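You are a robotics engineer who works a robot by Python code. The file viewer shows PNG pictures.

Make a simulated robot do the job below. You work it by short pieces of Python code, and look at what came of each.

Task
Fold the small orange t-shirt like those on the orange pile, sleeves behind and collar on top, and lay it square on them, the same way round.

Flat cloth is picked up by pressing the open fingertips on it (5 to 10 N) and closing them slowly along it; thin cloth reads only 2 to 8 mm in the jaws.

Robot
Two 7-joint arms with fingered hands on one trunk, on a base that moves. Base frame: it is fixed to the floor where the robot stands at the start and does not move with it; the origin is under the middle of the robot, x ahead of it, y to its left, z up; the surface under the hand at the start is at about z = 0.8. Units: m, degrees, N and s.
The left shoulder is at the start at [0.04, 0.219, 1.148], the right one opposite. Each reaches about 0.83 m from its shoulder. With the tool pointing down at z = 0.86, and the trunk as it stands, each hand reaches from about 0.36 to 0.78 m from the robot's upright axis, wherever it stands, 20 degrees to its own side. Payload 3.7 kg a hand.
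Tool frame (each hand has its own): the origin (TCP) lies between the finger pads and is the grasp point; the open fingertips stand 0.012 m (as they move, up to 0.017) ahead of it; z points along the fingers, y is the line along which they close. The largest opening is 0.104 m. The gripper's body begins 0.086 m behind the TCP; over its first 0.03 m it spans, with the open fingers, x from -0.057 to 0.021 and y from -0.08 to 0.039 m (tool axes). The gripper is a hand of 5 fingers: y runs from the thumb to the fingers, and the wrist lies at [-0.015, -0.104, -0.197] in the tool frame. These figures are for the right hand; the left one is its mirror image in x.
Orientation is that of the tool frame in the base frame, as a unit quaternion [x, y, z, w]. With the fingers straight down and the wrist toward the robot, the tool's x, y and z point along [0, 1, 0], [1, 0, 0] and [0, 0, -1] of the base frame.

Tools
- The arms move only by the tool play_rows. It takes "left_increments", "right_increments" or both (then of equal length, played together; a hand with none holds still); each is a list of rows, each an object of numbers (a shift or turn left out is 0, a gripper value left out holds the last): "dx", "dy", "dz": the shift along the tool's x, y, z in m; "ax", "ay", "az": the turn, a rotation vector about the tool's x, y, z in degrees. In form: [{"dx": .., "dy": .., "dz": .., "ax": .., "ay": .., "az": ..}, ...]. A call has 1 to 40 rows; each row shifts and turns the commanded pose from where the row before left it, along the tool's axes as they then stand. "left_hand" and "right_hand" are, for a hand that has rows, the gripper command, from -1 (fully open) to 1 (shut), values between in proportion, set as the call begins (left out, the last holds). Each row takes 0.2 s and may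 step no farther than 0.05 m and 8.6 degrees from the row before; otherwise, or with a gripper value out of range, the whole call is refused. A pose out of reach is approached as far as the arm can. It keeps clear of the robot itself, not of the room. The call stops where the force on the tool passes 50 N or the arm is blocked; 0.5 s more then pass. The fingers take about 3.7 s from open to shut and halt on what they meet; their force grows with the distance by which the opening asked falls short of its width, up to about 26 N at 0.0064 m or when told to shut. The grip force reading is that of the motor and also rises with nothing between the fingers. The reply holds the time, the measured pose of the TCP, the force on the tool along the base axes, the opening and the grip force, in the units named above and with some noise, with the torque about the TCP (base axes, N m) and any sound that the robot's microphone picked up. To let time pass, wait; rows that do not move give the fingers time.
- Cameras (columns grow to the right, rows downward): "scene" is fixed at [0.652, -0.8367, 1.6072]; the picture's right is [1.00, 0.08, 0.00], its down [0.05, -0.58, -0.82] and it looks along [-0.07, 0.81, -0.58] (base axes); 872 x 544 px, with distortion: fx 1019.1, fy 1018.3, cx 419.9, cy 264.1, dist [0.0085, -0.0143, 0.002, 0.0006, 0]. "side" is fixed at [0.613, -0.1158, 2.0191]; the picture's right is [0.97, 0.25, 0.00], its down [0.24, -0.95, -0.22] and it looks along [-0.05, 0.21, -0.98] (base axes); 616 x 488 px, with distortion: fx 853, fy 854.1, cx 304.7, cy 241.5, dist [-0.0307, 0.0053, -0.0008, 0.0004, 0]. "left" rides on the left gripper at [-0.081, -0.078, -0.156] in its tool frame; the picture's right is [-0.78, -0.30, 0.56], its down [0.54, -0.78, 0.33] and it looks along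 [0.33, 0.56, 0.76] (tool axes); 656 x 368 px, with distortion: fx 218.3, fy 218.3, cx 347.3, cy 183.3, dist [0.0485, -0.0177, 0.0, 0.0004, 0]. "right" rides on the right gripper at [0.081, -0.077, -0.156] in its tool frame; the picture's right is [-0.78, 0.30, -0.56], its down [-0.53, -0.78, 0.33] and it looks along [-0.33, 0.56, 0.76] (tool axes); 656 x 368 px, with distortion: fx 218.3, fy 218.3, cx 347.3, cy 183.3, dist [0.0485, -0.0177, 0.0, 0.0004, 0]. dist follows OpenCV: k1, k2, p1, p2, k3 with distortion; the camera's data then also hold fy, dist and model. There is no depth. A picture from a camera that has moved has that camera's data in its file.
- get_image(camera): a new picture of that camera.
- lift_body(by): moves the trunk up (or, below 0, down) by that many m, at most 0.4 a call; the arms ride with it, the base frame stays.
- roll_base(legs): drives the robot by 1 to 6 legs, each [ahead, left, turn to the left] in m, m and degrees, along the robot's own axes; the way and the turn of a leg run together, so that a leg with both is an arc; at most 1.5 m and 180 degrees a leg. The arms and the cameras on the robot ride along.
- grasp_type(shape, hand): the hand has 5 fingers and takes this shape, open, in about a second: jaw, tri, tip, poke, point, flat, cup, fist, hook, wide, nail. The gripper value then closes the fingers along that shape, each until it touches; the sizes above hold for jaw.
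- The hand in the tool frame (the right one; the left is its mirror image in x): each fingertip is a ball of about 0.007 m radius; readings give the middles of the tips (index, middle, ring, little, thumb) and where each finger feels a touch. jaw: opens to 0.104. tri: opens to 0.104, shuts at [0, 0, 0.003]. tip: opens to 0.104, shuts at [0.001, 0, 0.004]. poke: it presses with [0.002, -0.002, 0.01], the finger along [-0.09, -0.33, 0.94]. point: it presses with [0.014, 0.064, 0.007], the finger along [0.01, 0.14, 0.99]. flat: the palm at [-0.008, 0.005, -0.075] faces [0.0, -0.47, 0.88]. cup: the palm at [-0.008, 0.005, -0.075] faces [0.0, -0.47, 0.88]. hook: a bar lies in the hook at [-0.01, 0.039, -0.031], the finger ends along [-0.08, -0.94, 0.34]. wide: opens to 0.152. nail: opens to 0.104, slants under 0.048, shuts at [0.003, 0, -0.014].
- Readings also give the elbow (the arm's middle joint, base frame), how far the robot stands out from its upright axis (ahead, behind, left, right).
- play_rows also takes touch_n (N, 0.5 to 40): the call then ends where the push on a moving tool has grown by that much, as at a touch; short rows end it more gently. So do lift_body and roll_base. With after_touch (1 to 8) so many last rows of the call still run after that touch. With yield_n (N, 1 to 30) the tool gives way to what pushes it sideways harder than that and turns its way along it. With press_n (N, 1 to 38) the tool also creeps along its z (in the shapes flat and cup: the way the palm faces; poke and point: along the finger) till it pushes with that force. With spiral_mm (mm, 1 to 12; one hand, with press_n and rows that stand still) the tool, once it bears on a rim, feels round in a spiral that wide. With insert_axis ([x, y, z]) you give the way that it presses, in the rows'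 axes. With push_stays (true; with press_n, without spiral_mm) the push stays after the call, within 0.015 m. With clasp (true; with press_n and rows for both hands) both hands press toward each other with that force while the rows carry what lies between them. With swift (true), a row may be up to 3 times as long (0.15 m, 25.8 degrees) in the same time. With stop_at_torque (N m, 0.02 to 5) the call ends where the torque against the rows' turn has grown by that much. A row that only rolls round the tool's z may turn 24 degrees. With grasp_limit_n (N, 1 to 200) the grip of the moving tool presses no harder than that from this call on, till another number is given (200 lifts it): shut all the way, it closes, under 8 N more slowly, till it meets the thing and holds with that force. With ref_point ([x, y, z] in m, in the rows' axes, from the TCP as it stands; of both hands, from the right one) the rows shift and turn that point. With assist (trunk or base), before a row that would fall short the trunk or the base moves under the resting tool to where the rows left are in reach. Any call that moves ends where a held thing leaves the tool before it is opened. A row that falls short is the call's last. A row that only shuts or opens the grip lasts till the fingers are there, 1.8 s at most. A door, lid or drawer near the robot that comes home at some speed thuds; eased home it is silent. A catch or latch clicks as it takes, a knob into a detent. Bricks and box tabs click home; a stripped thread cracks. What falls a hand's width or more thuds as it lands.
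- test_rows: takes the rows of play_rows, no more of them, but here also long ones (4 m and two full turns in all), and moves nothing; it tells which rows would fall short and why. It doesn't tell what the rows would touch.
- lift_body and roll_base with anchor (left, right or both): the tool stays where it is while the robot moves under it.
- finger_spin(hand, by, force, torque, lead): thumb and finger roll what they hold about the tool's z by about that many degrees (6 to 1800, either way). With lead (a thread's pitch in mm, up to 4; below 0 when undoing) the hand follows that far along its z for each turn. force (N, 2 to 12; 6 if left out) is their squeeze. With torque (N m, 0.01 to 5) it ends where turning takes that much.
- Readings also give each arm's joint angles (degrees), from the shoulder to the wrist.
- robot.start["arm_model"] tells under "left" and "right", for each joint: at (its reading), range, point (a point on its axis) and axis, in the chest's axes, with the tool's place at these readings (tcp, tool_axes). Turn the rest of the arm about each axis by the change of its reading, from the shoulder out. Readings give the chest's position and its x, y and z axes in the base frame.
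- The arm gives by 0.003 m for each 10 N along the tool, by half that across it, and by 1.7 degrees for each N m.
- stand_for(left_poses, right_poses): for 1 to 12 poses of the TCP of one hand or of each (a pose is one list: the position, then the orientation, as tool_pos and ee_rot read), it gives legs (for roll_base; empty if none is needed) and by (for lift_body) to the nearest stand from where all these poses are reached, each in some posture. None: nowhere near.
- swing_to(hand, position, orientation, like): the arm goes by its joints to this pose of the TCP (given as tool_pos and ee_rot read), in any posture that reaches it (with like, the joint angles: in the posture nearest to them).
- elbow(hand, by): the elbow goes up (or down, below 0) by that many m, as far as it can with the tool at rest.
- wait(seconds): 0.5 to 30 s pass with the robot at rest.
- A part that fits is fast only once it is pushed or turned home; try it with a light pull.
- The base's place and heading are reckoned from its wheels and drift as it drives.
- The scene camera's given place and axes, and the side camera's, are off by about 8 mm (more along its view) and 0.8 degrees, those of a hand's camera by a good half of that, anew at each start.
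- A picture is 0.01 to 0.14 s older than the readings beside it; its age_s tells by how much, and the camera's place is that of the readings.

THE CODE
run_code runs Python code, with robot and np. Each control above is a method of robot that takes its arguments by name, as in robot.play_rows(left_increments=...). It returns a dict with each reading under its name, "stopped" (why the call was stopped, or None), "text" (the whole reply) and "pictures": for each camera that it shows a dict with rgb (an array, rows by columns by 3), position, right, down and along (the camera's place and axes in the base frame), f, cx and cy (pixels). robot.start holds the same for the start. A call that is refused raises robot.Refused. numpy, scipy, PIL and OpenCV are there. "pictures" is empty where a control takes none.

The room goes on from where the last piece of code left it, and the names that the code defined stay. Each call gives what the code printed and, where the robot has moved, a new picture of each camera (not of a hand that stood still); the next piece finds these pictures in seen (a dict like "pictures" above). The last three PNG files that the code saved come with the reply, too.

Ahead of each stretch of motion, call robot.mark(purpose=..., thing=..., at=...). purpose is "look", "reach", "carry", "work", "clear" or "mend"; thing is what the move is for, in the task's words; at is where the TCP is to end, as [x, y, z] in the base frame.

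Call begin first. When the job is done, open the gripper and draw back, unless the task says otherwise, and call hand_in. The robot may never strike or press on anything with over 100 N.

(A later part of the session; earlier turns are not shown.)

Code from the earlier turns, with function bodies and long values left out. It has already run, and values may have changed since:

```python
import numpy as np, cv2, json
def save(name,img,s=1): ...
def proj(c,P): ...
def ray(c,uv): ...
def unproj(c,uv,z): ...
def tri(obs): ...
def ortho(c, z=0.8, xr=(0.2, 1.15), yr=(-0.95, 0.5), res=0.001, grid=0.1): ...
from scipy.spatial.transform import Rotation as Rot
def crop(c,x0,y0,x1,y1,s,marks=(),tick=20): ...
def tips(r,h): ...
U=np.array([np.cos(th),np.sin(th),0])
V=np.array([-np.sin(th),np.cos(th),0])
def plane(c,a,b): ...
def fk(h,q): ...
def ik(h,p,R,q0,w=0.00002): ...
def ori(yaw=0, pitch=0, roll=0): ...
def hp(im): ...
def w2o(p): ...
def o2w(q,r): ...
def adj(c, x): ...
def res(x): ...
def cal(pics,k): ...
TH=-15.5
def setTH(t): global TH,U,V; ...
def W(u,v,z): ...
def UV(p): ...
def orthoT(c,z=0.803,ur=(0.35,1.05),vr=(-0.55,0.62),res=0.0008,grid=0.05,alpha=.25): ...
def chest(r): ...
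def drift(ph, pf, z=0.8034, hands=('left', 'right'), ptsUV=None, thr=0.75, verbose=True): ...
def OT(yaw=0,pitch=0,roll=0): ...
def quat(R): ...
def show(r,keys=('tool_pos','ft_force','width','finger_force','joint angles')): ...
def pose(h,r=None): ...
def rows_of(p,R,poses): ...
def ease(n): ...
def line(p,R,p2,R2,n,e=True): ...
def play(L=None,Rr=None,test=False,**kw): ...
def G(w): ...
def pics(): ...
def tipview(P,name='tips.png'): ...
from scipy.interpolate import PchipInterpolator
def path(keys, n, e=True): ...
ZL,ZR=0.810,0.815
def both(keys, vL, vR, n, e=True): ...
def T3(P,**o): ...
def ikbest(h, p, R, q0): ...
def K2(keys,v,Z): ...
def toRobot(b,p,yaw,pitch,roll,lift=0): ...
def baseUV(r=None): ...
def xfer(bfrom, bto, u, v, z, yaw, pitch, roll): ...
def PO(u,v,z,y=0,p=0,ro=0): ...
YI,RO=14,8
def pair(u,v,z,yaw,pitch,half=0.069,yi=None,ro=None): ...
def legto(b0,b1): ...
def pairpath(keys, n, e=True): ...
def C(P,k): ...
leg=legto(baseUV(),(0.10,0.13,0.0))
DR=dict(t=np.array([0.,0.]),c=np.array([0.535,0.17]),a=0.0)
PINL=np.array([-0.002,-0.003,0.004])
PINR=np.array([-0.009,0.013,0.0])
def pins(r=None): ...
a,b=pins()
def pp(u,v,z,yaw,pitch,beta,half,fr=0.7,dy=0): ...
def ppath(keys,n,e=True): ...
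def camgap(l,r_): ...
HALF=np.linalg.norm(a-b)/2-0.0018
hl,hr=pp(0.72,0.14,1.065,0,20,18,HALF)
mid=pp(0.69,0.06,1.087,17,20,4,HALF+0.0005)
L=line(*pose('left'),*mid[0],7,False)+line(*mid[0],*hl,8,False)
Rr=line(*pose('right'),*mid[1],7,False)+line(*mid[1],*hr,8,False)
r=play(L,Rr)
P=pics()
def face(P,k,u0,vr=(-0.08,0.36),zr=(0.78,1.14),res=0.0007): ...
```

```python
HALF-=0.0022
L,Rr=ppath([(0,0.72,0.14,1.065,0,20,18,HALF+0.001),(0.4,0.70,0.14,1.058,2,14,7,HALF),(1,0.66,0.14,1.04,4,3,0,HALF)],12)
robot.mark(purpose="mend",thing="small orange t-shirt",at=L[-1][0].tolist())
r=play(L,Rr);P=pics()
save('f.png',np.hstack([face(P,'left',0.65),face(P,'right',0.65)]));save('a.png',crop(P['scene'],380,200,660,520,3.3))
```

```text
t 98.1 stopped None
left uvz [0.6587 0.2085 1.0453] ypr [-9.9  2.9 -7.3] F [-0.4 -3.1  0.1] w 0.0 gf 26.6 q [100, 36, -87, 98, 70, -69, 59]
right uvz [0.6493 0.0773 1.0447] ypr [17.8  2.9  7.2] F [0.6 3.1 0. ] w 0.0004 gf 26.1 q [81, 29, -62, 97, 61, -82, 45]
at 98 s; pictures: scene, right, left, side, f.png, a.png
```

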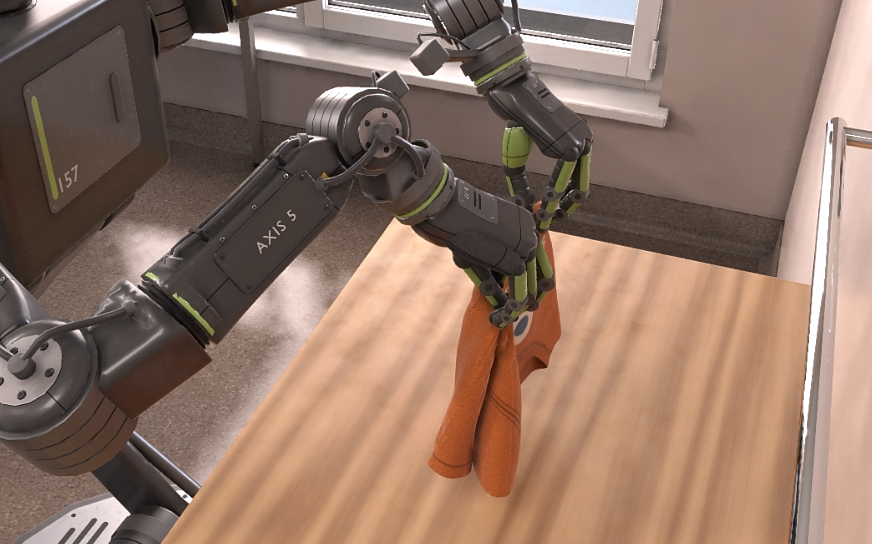

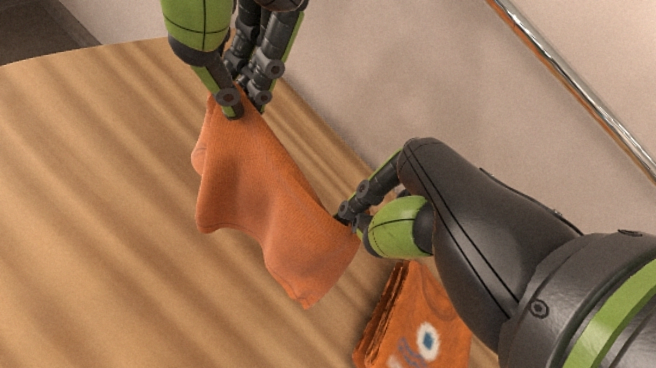

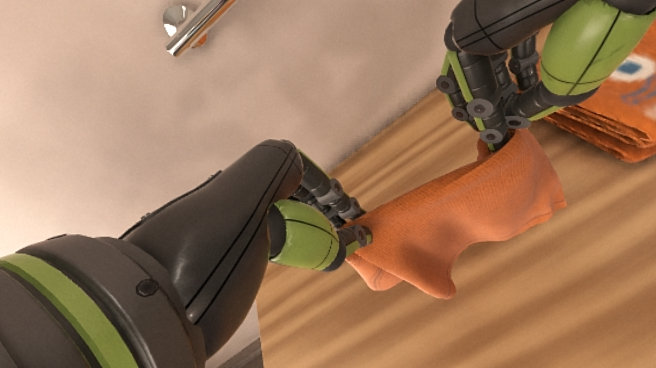

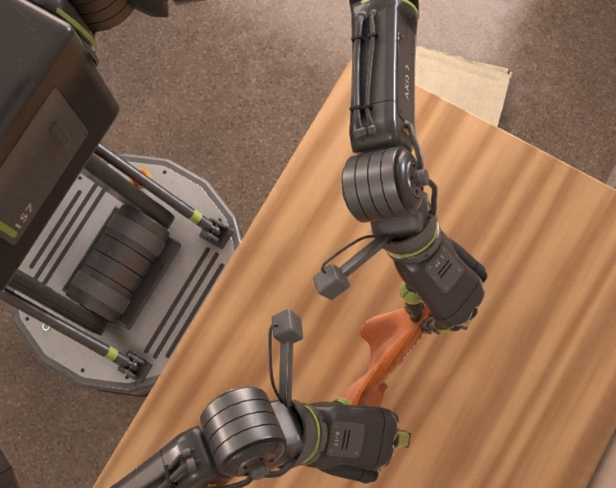

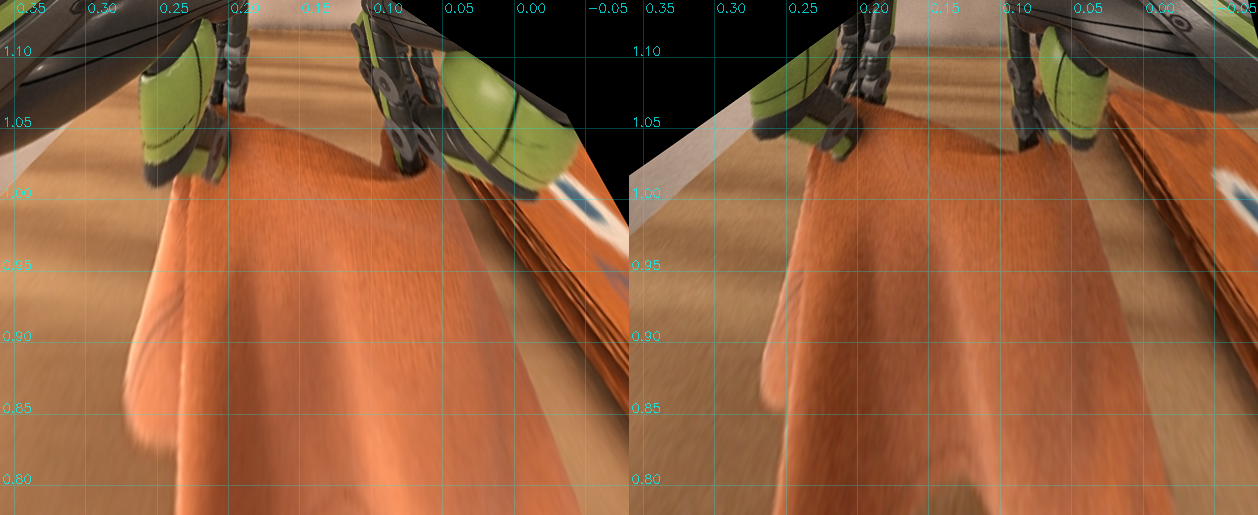

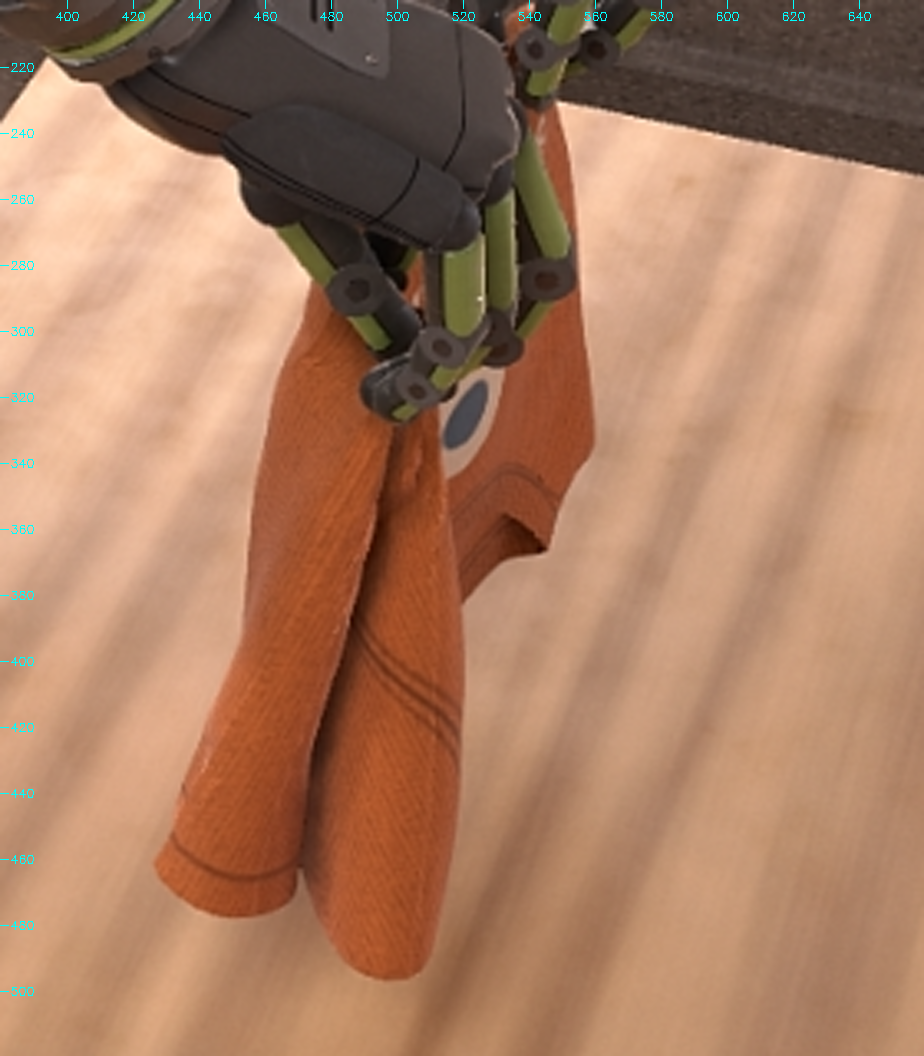

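```python
T3(P,left=(449,297),right=(203,232),side=(361,328))
T3(P,left=(566,206),right=(307,308),scene=(455,477))
T3(P,left=(381,290),right=(196,170))
c=C(P,'scene')
for uv,v in(((545,367),0.19),((497,496),0.02),((560,334),0.26)):
    d=ray(c,[uv])[0];o=c['position'];print(UV(o+d*(v-o@V)/(d@V)).round(3))
save('a.png',crop(P['side'],320,270,470,450,5.5))
```

```text
[0.607  0.1954 0.7933] [[-2.6, -2.4], [-1.3, 1.2], [-1.4, -0.2]]
[0.6284 0.0127 0.8578] [[-14.8, -7.6], [1.3, -8.2], [-25.9, 0.0]]
[0.6602 0.2786 0.8155] [[-0.4, -1.4], [-1.5, 0.4]]
[0.696 0.19  0.876]
[0.696 0.02  0.85 ]
[0.696 0.26  0.868]
at 98 s; pictures: a.png
```

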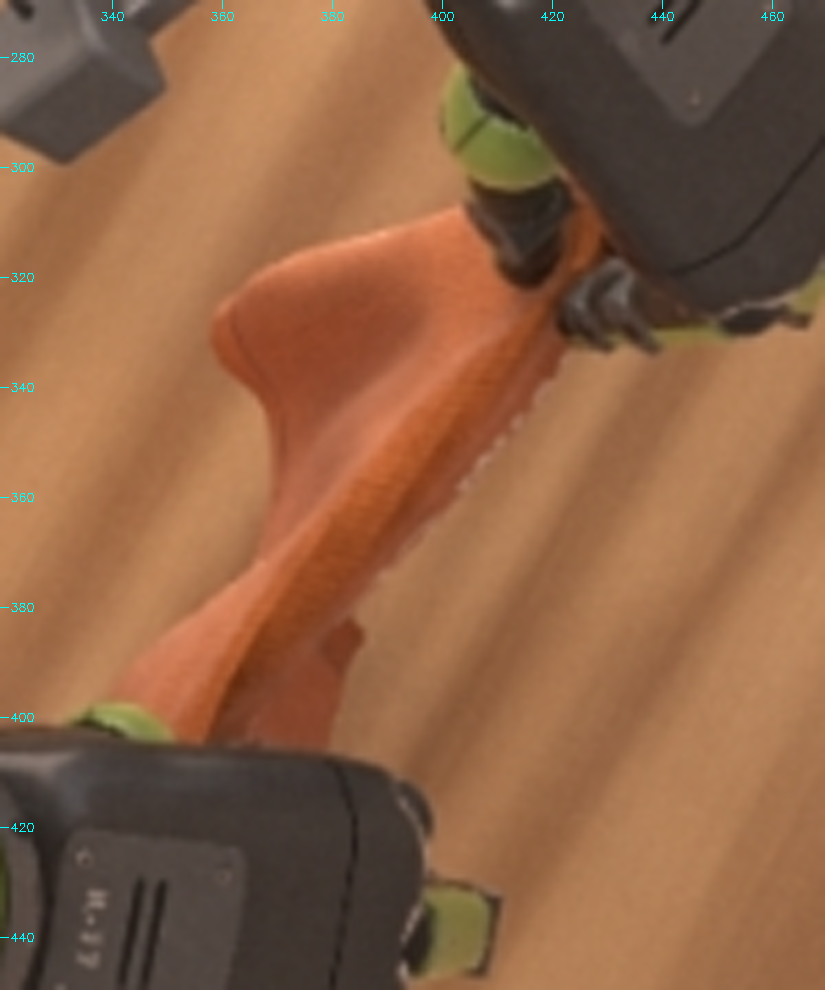

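```python
L,Rr=ppath([(0,0.66,0.14,1.04,4,3,0,HALF),(0.3,0.648,0.14,1.008,4,2,0,HALF-0.001),(0.65,0.655,0.14,0.975,4,0,0,HALF-0.001),(1,0.66,0.14,0.94,4,0,0,HALF-0.001)],12)
robot.mark(purpose="mend",thing="small orange t-shirt",at=pp(0.66,0.14,0.82,4,0,0,HALF)[0][0].tolist())
r=play(L,Rr);P=pics();save('a.png',crop(P['scene'],360,240,660,544,3.3))
```

```text
t 101.0 stopped None
left uvz [0.6591 0.2078 0.9433] ypr [-9.9  0.4 -8.2] F [-0.6 -1.8 -0.1] w 0.0 gf 25.8 q [92, 36, -93, 98, 63, -60, 63]
right uvz [0.6491 0.0799 0.9462] ypr [18.3  0.1  8.2] F [0.6 2.2 0.2] w 0.0004 gf 25.6 q [73, 30, -66, 96, 56, -74, 46]
at 101 s; pictures: scene, right, left, side, a.png
```

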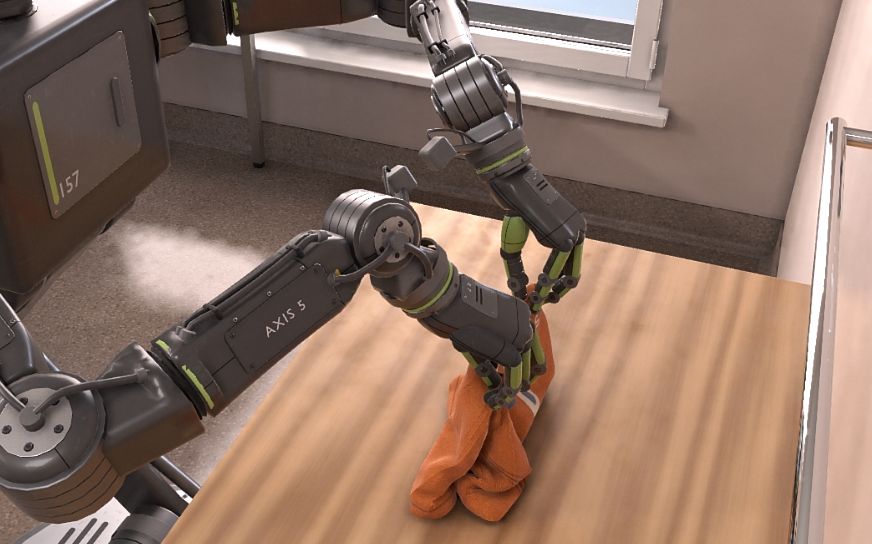

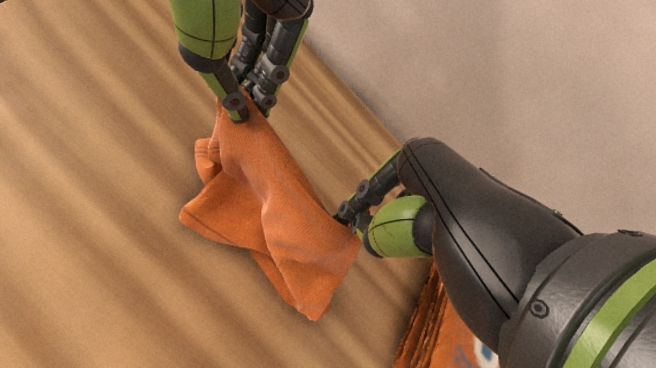

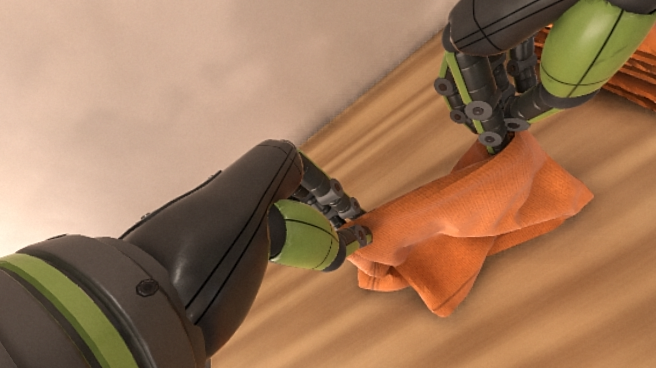

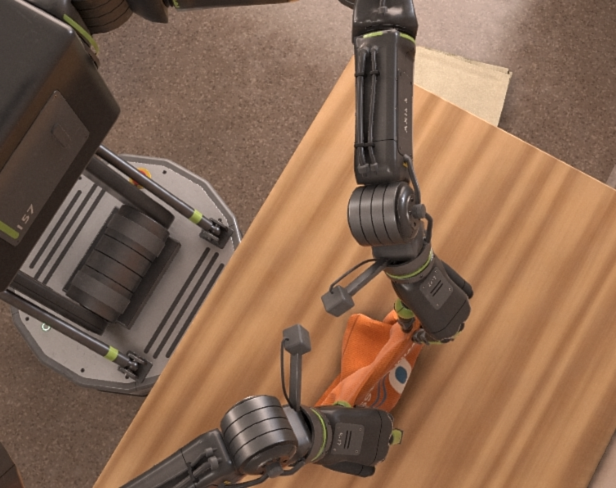

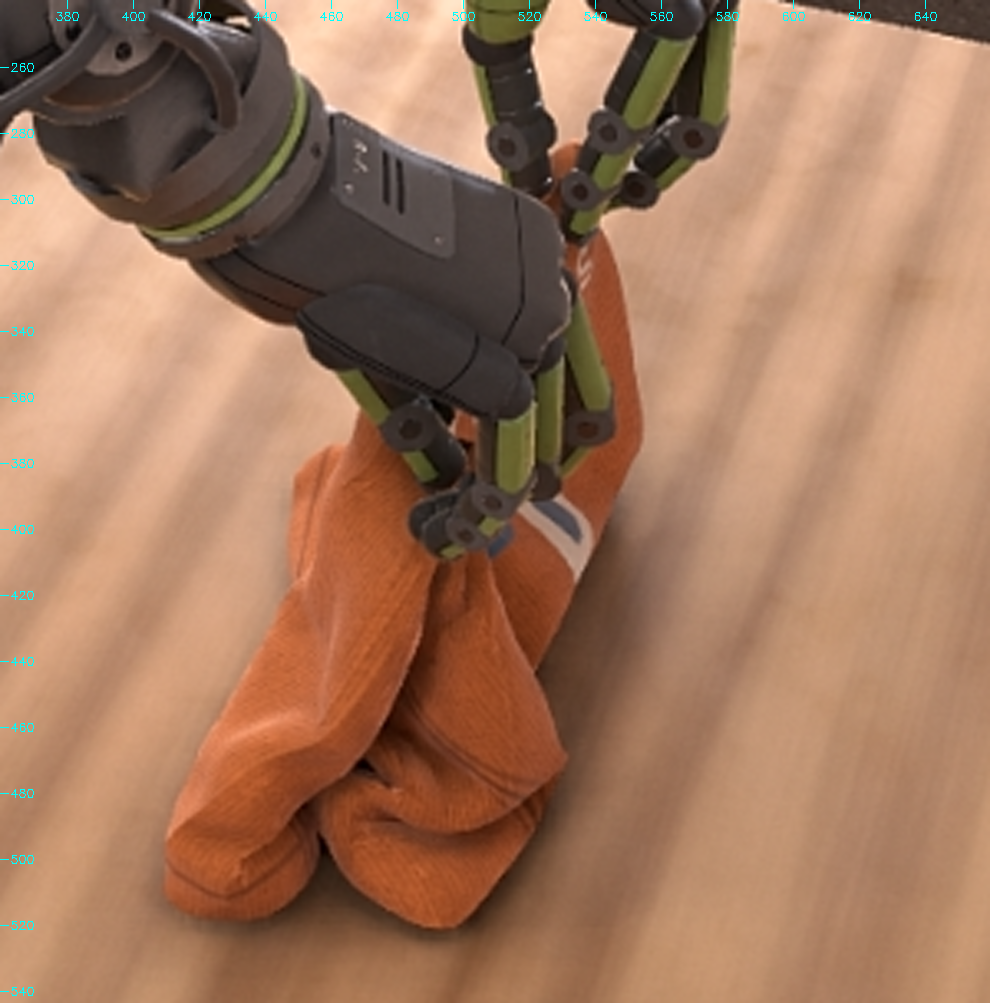

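```python
L,Rr=ppath([(0,0.66,0.14,0.94,4,0,0,HALF-0.001),(0.5,0.735,0.135,0.893,4,0,0,HALF-0.001),(1,0.79,0.13,0.838,4,2,0,HALF-0.001)],12)
t=play(L,Rr,test=True)
if 'every row is in reach' in t['text']:
    robot.mark(purpose="mend",thing="small orange t-shirt",at=L[-1][0].tolist())
    r=play(L,Rr);P=pics();save('a.png',crop(P['scene'],380,280,700,544,3.3))
```

```text
every row is in reach
left fingertips at the last pose, as now bent (base frame): [[0.813, -0.031, 0.837], [0.819, -0.013, 0.837], [0.823, 0.002, 0.837], [0.831, 0.016, 0.848], [0.799, -0.022, 0.838]]
right fingertips at the last pose, as now bent (base frame): [[0.766, -0.137, 0.842], [0.791, -0.153, 0.84], [0.774, -0.171, 0.84], [0.777, -0.187, 0.851], [0.776, -0.151, 0.846]]
t 104.2 stopped None
left uvz [0.788  0.1963 0.841 ] ypr [-10.4   1.2  -7.4] F [-0.6 -2.2  0.4] w 0.0 gf 26.1 q [80, 16, -93, 52, 70, -43, 37]
right uvz [0.7798 0.0689 0.8431] ypr [18.1  1.7  7.3] F [0.6 2.7 0.4] w 0.0004 gf 26.4 q [69, 14, -66, 52, 58, -52, 19]
at 104 s; pictures: scene, right, left, side, a.png
```

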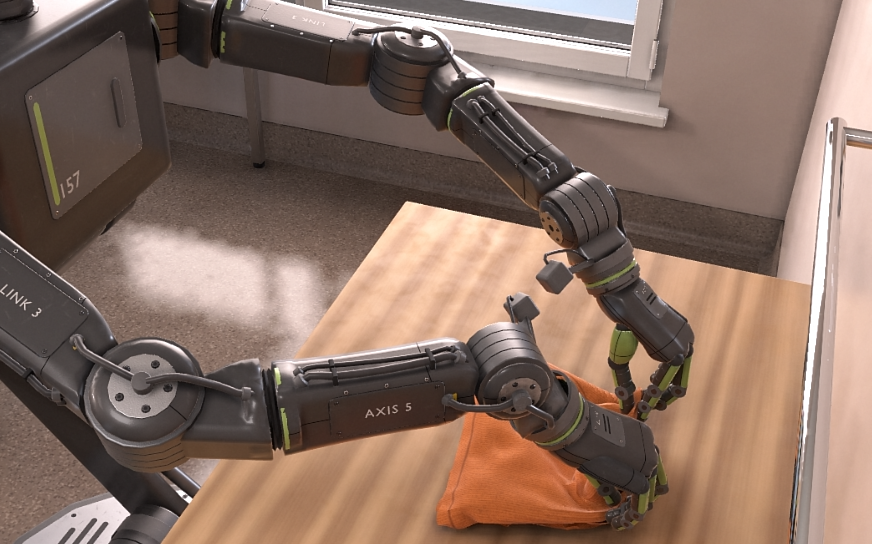

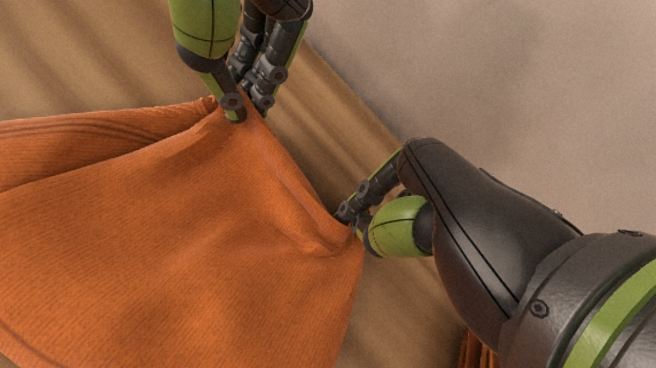

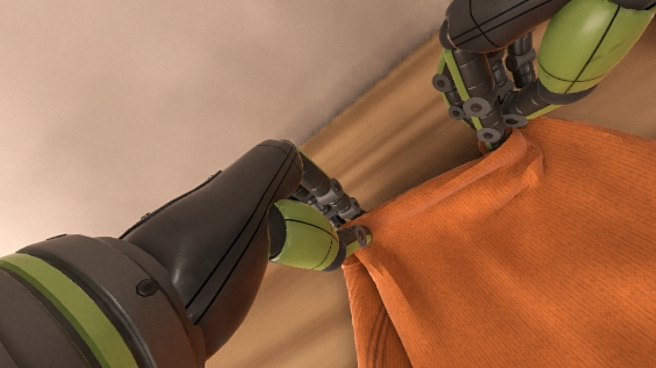

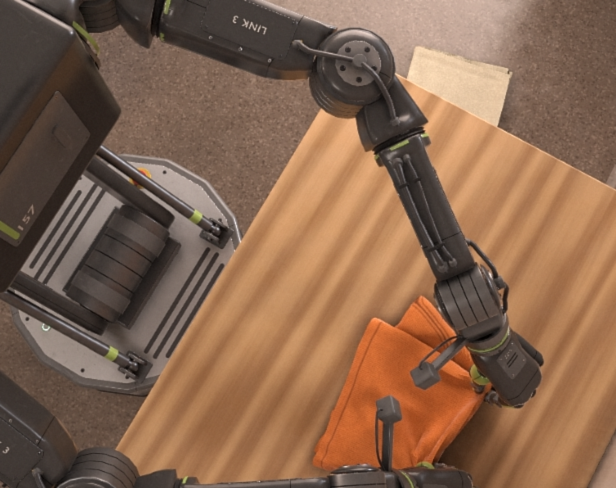

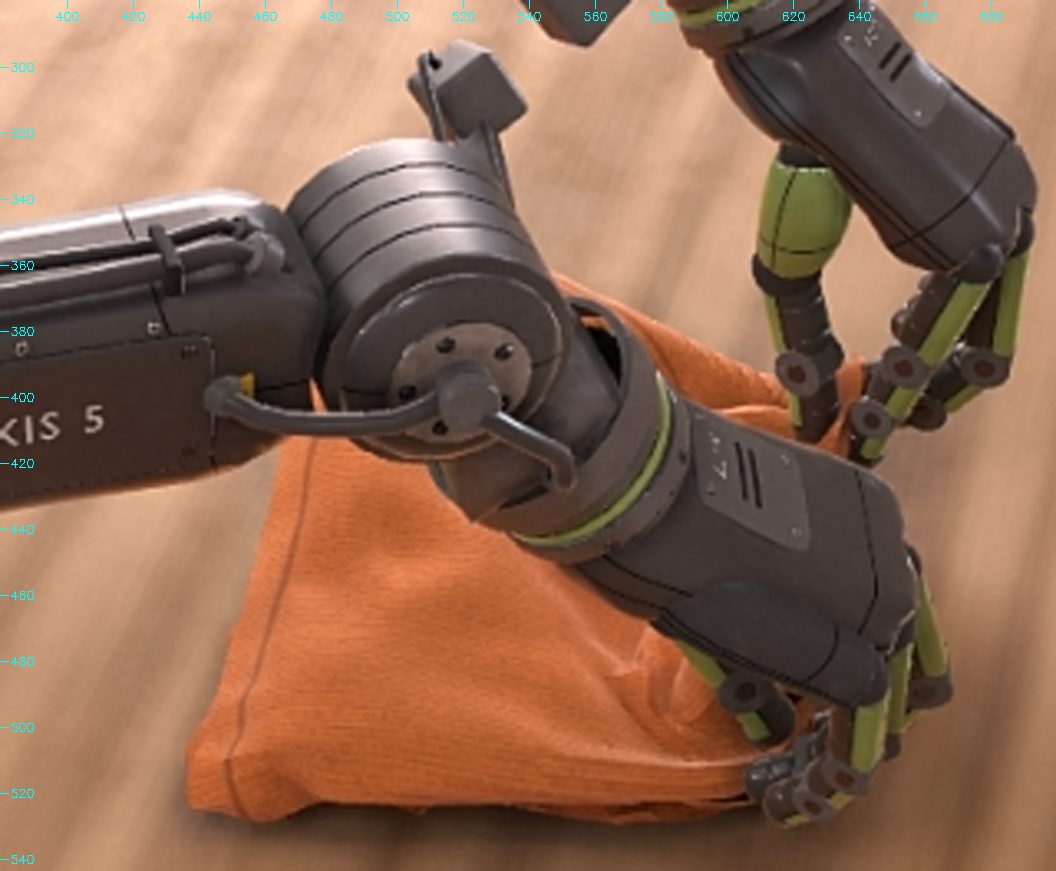

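```python
(a,Ra),(b,Rb)=pose('left'),pose('right')
robot.mark(purpose="clear",thing="small orange t-shirt",at=W(0.72,0.30,0.90).tolist())
hold=[(a+[0,0,0.0005*i],Ra) for i in range(1,6)];holdR=[(b+[0,0,0.0005*i],Rb) for i in range(1,6)]
L=hold+path([(0,0.788,0.1963,0.8435,-10.4,1.2,-7.4),(0.45,0.782,0.215,0.885,-10,1,-5),(1,0.73,0.31,0.91,-10,0,0)],8)
Rr=holdR+path([(0,0.78,0.069,0.8456,18,1.7,7.3),(0.45,0.772,0.055,0.89,14,1,5),(1,0.70,0.01,0.915,5,0,0)],8)
r=play(L,Rr,left_hand=G(0.045),right_hand=G(0.045));P=pics()
save('o1.png',np.hstack([orthoT(C(P,k),0.812,(0.5,0.88),(-0.06,0.36),0.0006) for k in('side','scene')]))
save('o2.png',np.hstack([orthoT(C(P,k),z,(0.5,0.88),(-0.06,0.36),0.0006) for k,z in(('left',0.807),('right',0.812))]))
```

```text
t 108.1 stopped None
left uvz [0.7293 0.3105 0.9089] ypr [-9.8  0.4 -0.1] F [-0.1 -0.4 -0.1] w 0.0454 gf 0.1 q [90, 38, -96, 81, 66, -54, 43]
right uvz [0.6988 0.0103 0.9153] ypr [4.8 0.4 0.1] F [0.1 0.  0.3] w 0.0457 gf 0.0 q [73, 30, -69, 88, 46, -76, 50]
at 108 s; pictures: scene, right, left, side, o1.png, o2.png
```

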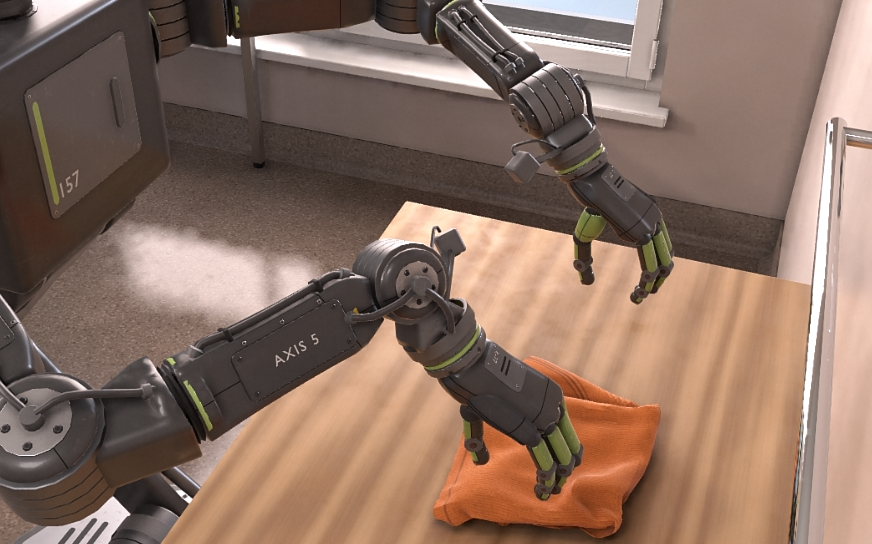

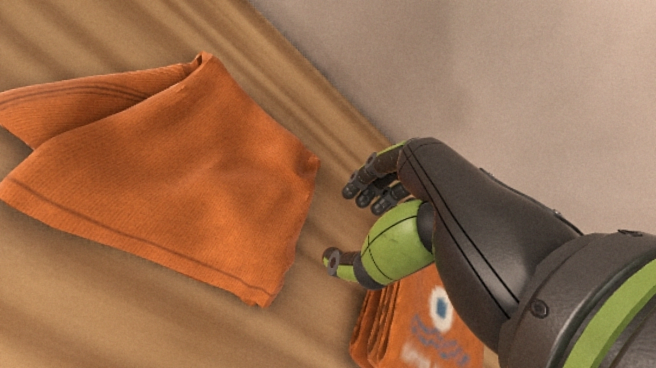

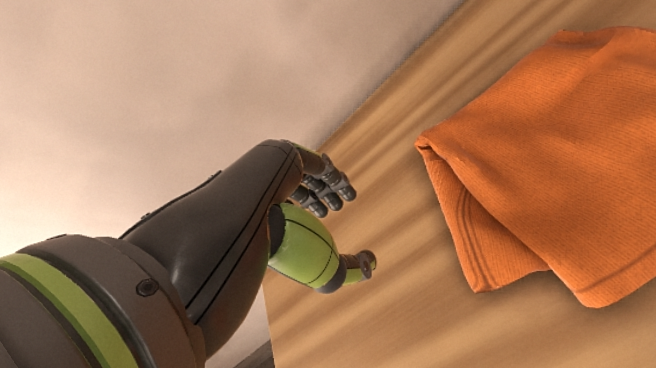

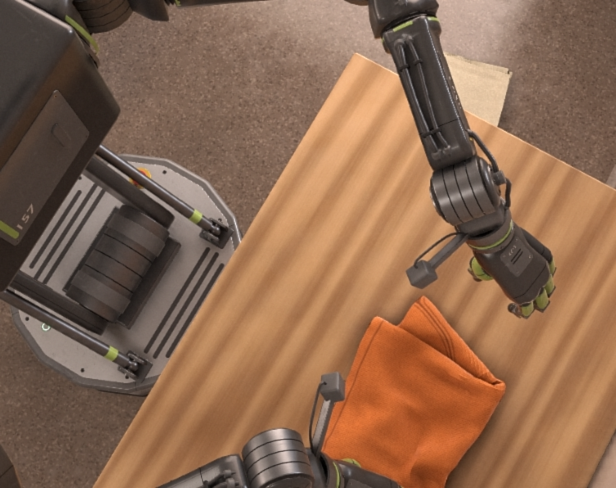

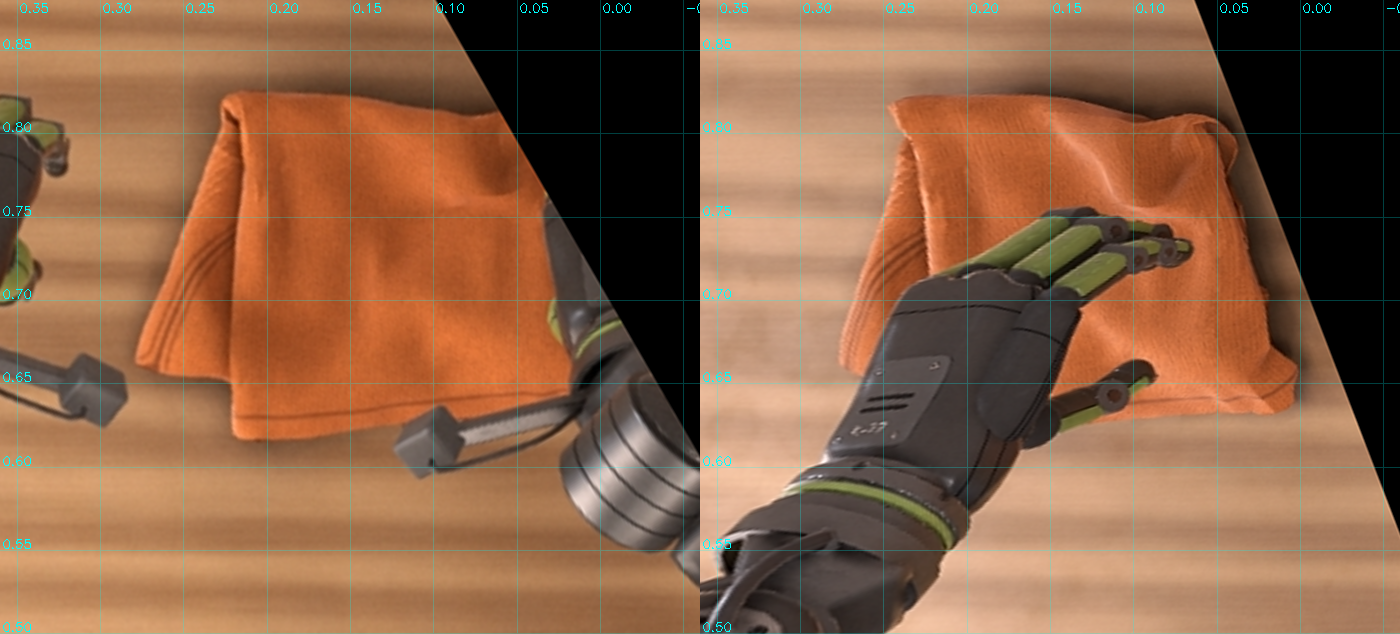

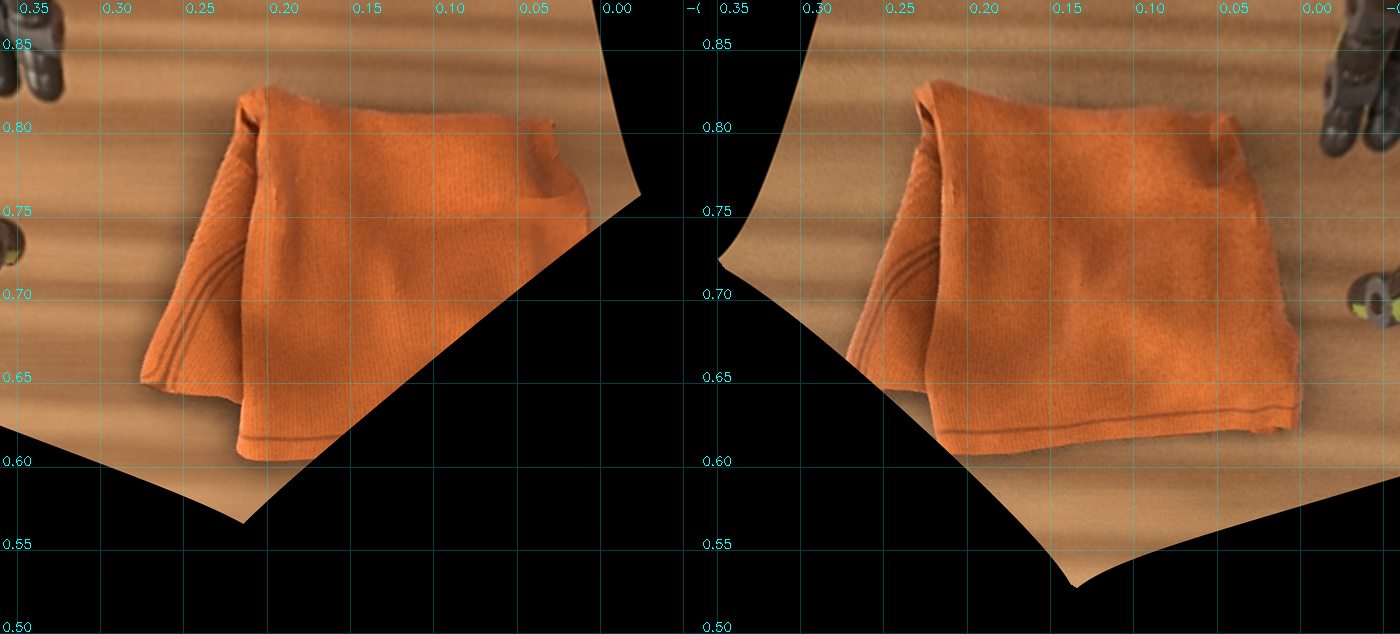

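```python
save('a.png',crop(P['left'],440,190,656,330,5.5));save('b.png',crop(P['right'],0,90,340,330,4));save('c.png',crop(P['scene'],420,440,640,544,5.5))
T3(P,left=(585,306),right=(1,196),side=(376,318))
T3(P,left=(475,292),side=(422,296),scene=(530,357))
T3(P,right=(262,308),scene=(436,518))
T3(P,left=(420,141),side=(505,384),scene=(660,405),right=(205,51))
```

```text
[0.6126 0.2173 0.8014] [[-5.5, -5.6], [3.0, -5.4], [-5.2, -2.1]]
[0.6578 0.2771 0.8074] [[-7.8, -6.7], [-3.0, -0.9], [-2.5, -0.1]]
[0.6303 0.0064 0.8072] [[2.8, -9.2], [-8.1, -1.0]]
[0.8149 0.2195 0.8292] [[-10.6, -0.8], [-3.8, 1.2], [-6.4, 3.5], [1.4, -0.1]]
at 108 s; pictures: a.png, b.png, c.png
```

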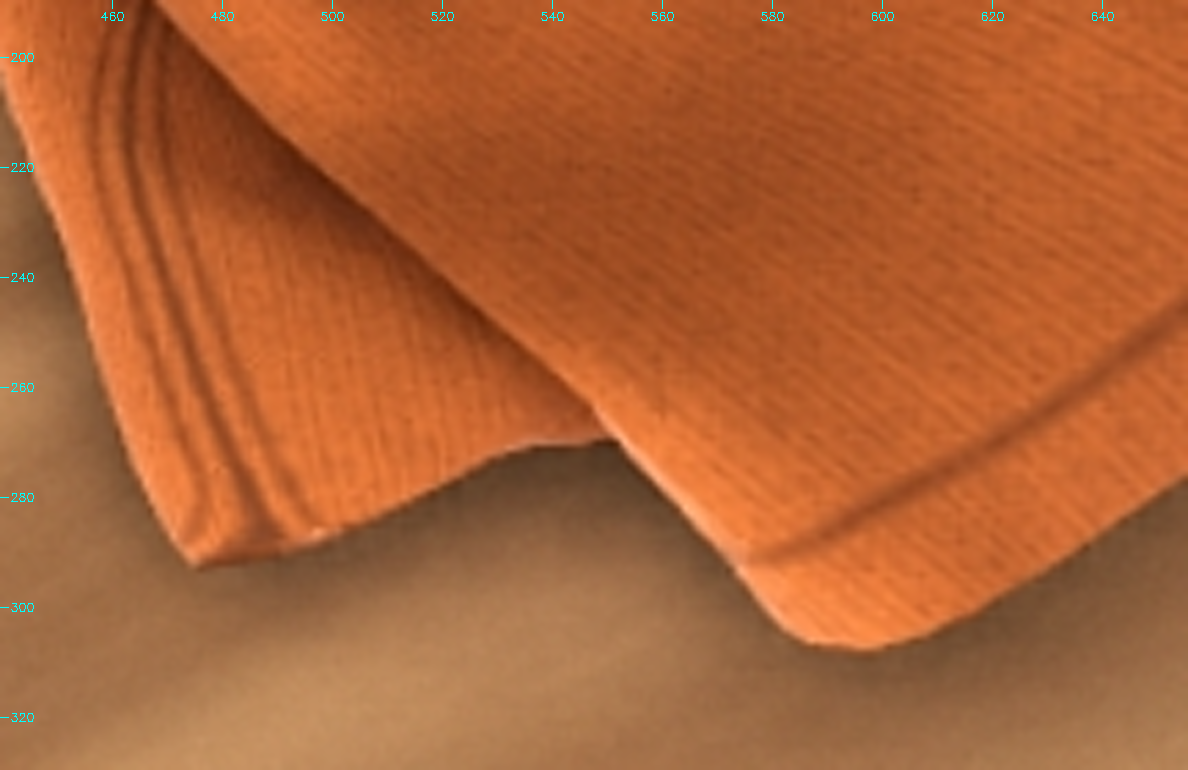

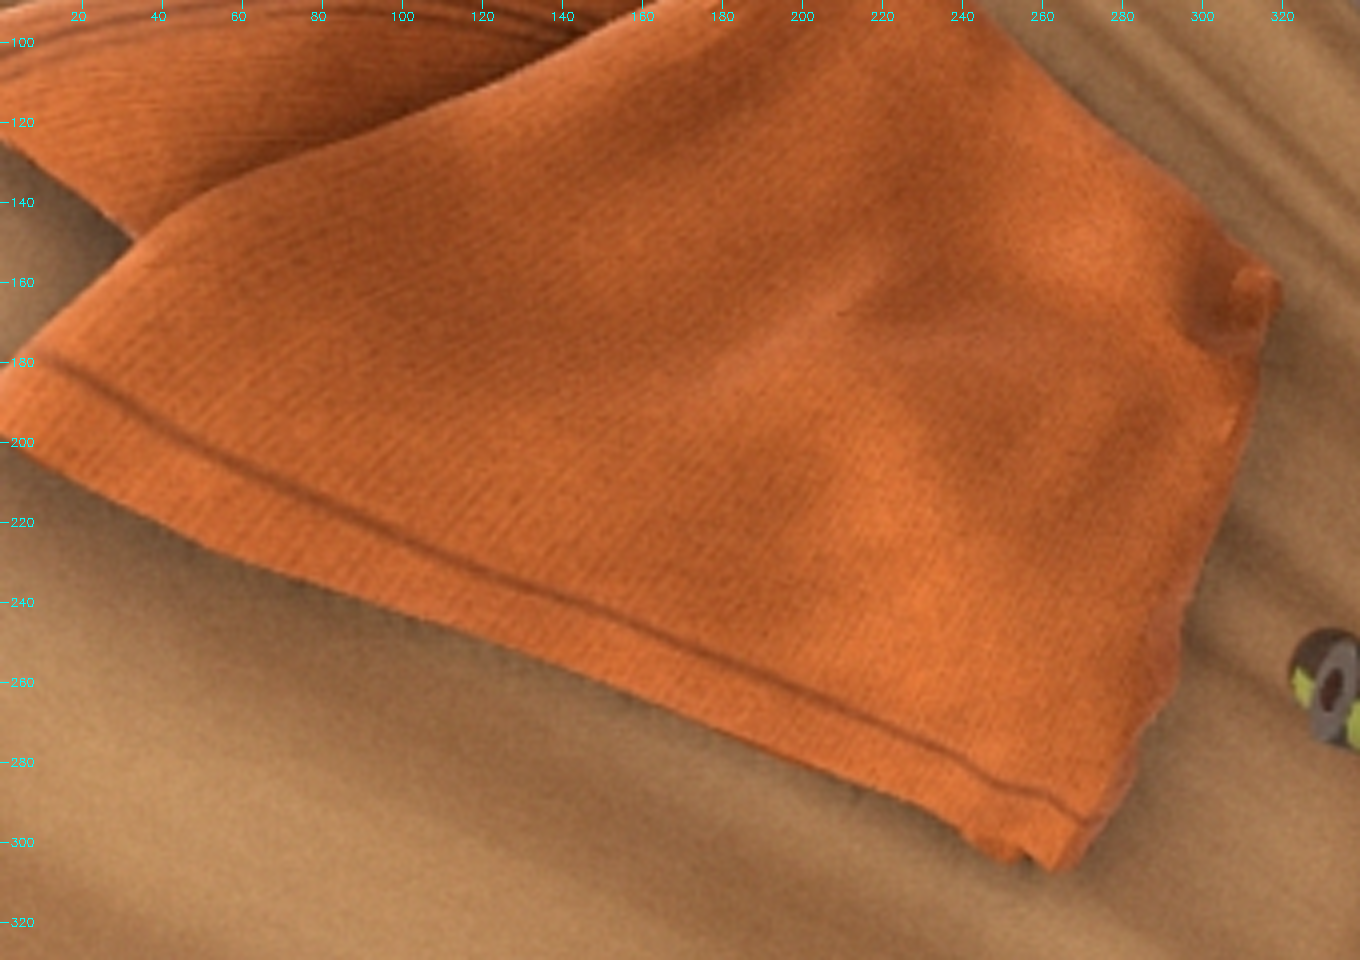

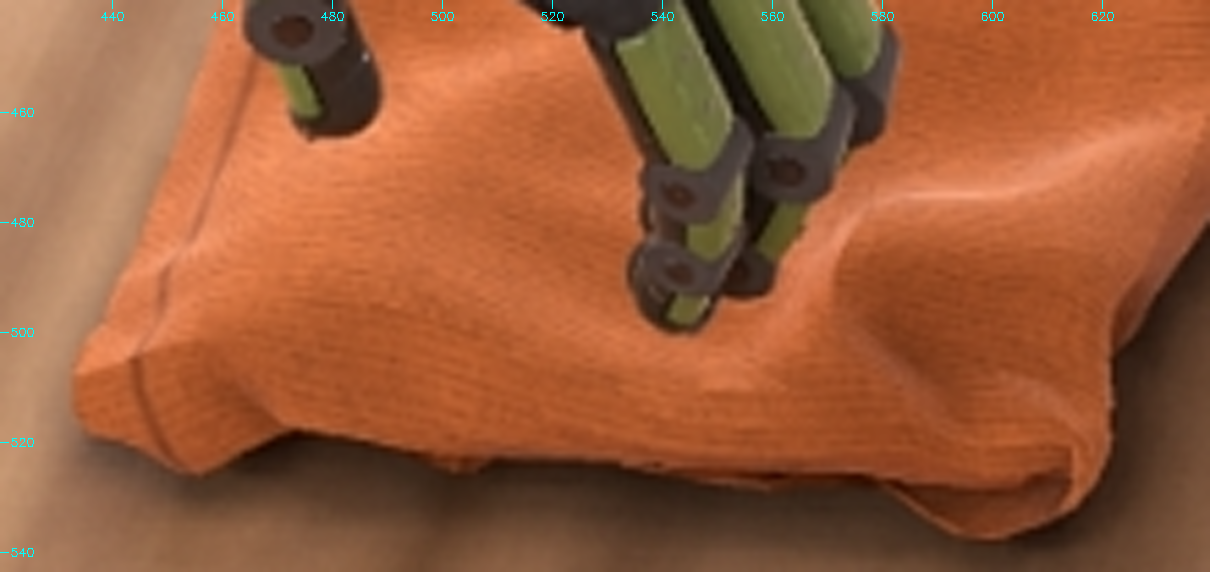

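```python
DR['t']=np.array([-0.010,-0.003])
L=path([(0,0.729,0.31,0.909,-9.8,0,0),(0.65,0.655,0.09,0.885,-68,0,0),(0.85,0.639,0.04,0.855,-86,0,0),(1,0.637,0.034,0.825,-90,0,2)],17)
Rr=path([(0,0.699,0.01,0.915,4.8,0,0),(0.5,0.64,-0.15,0.94,10,0,0),(1,0.63,-0.19,0.945,10,0,0)],17)
print(min(camgap(a,b) for a,b in zip(L,Rr)),min(np.linalg.norm(a[0]-b[0]) for a,b in zip(L,Rr)),min(np.linalg.norm(a[0]+a[1]@[0,0.0,-0.12]-b[0]-b[1]@[0.085,-0.085,-0.168]) for a,b in zip(L,Rr)))
t=play(L,Rr,test=True)
if 'every row is in reach' in t['text']:
    robot.mark(purpose="mend",thing="small orange t-shirt",at=W(0.637,0.034,0.812).tolist())
    r=play(L,Rr,left_hand=G(0.04),right_hand=G(0.04));P=pics();tipview(P)
```

```text
0.16418879010984128 0.24228527359367827 0.23178060184485136
every row is in reach
left fingertips at the last pose, as now bent (base frame): [[0.609, -0.166, 0.821], [0.625, -0.17, 0.821], [0.64, -0.175, 0.826], [0.655, -0.181, 0.839], [0.631, -0.109, 0.822]]
right fingertips at the last pose, as now bent (base frame): [[0.587, -0.35, 0.941], [0.586, -0.367, 0.942], [0.584, -0.384, 0.945], [0.585, -0.398, 0.957], [0.526, -0.35, 0.943]]
t 112.1 stopped None
left uvz [0.637  0.032  0.8253] ypr [-89.9  -0.1   2.2] F [0.1 0.2 0.4] w 0.0416 gf 0.1 q [74, 4, -85, 54, 100, -55, -50]
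right uvz [ 0.6313 -0.1916  0.9456] ypr [10.1 -0.2 -0.1] F [0.  0.3 0.4] w 0.0394 gf 0.2 q [67, 64, -61, 101, 66, -66, 26]
at 112 s; pictures: scene, right, left, side, tips.png
```

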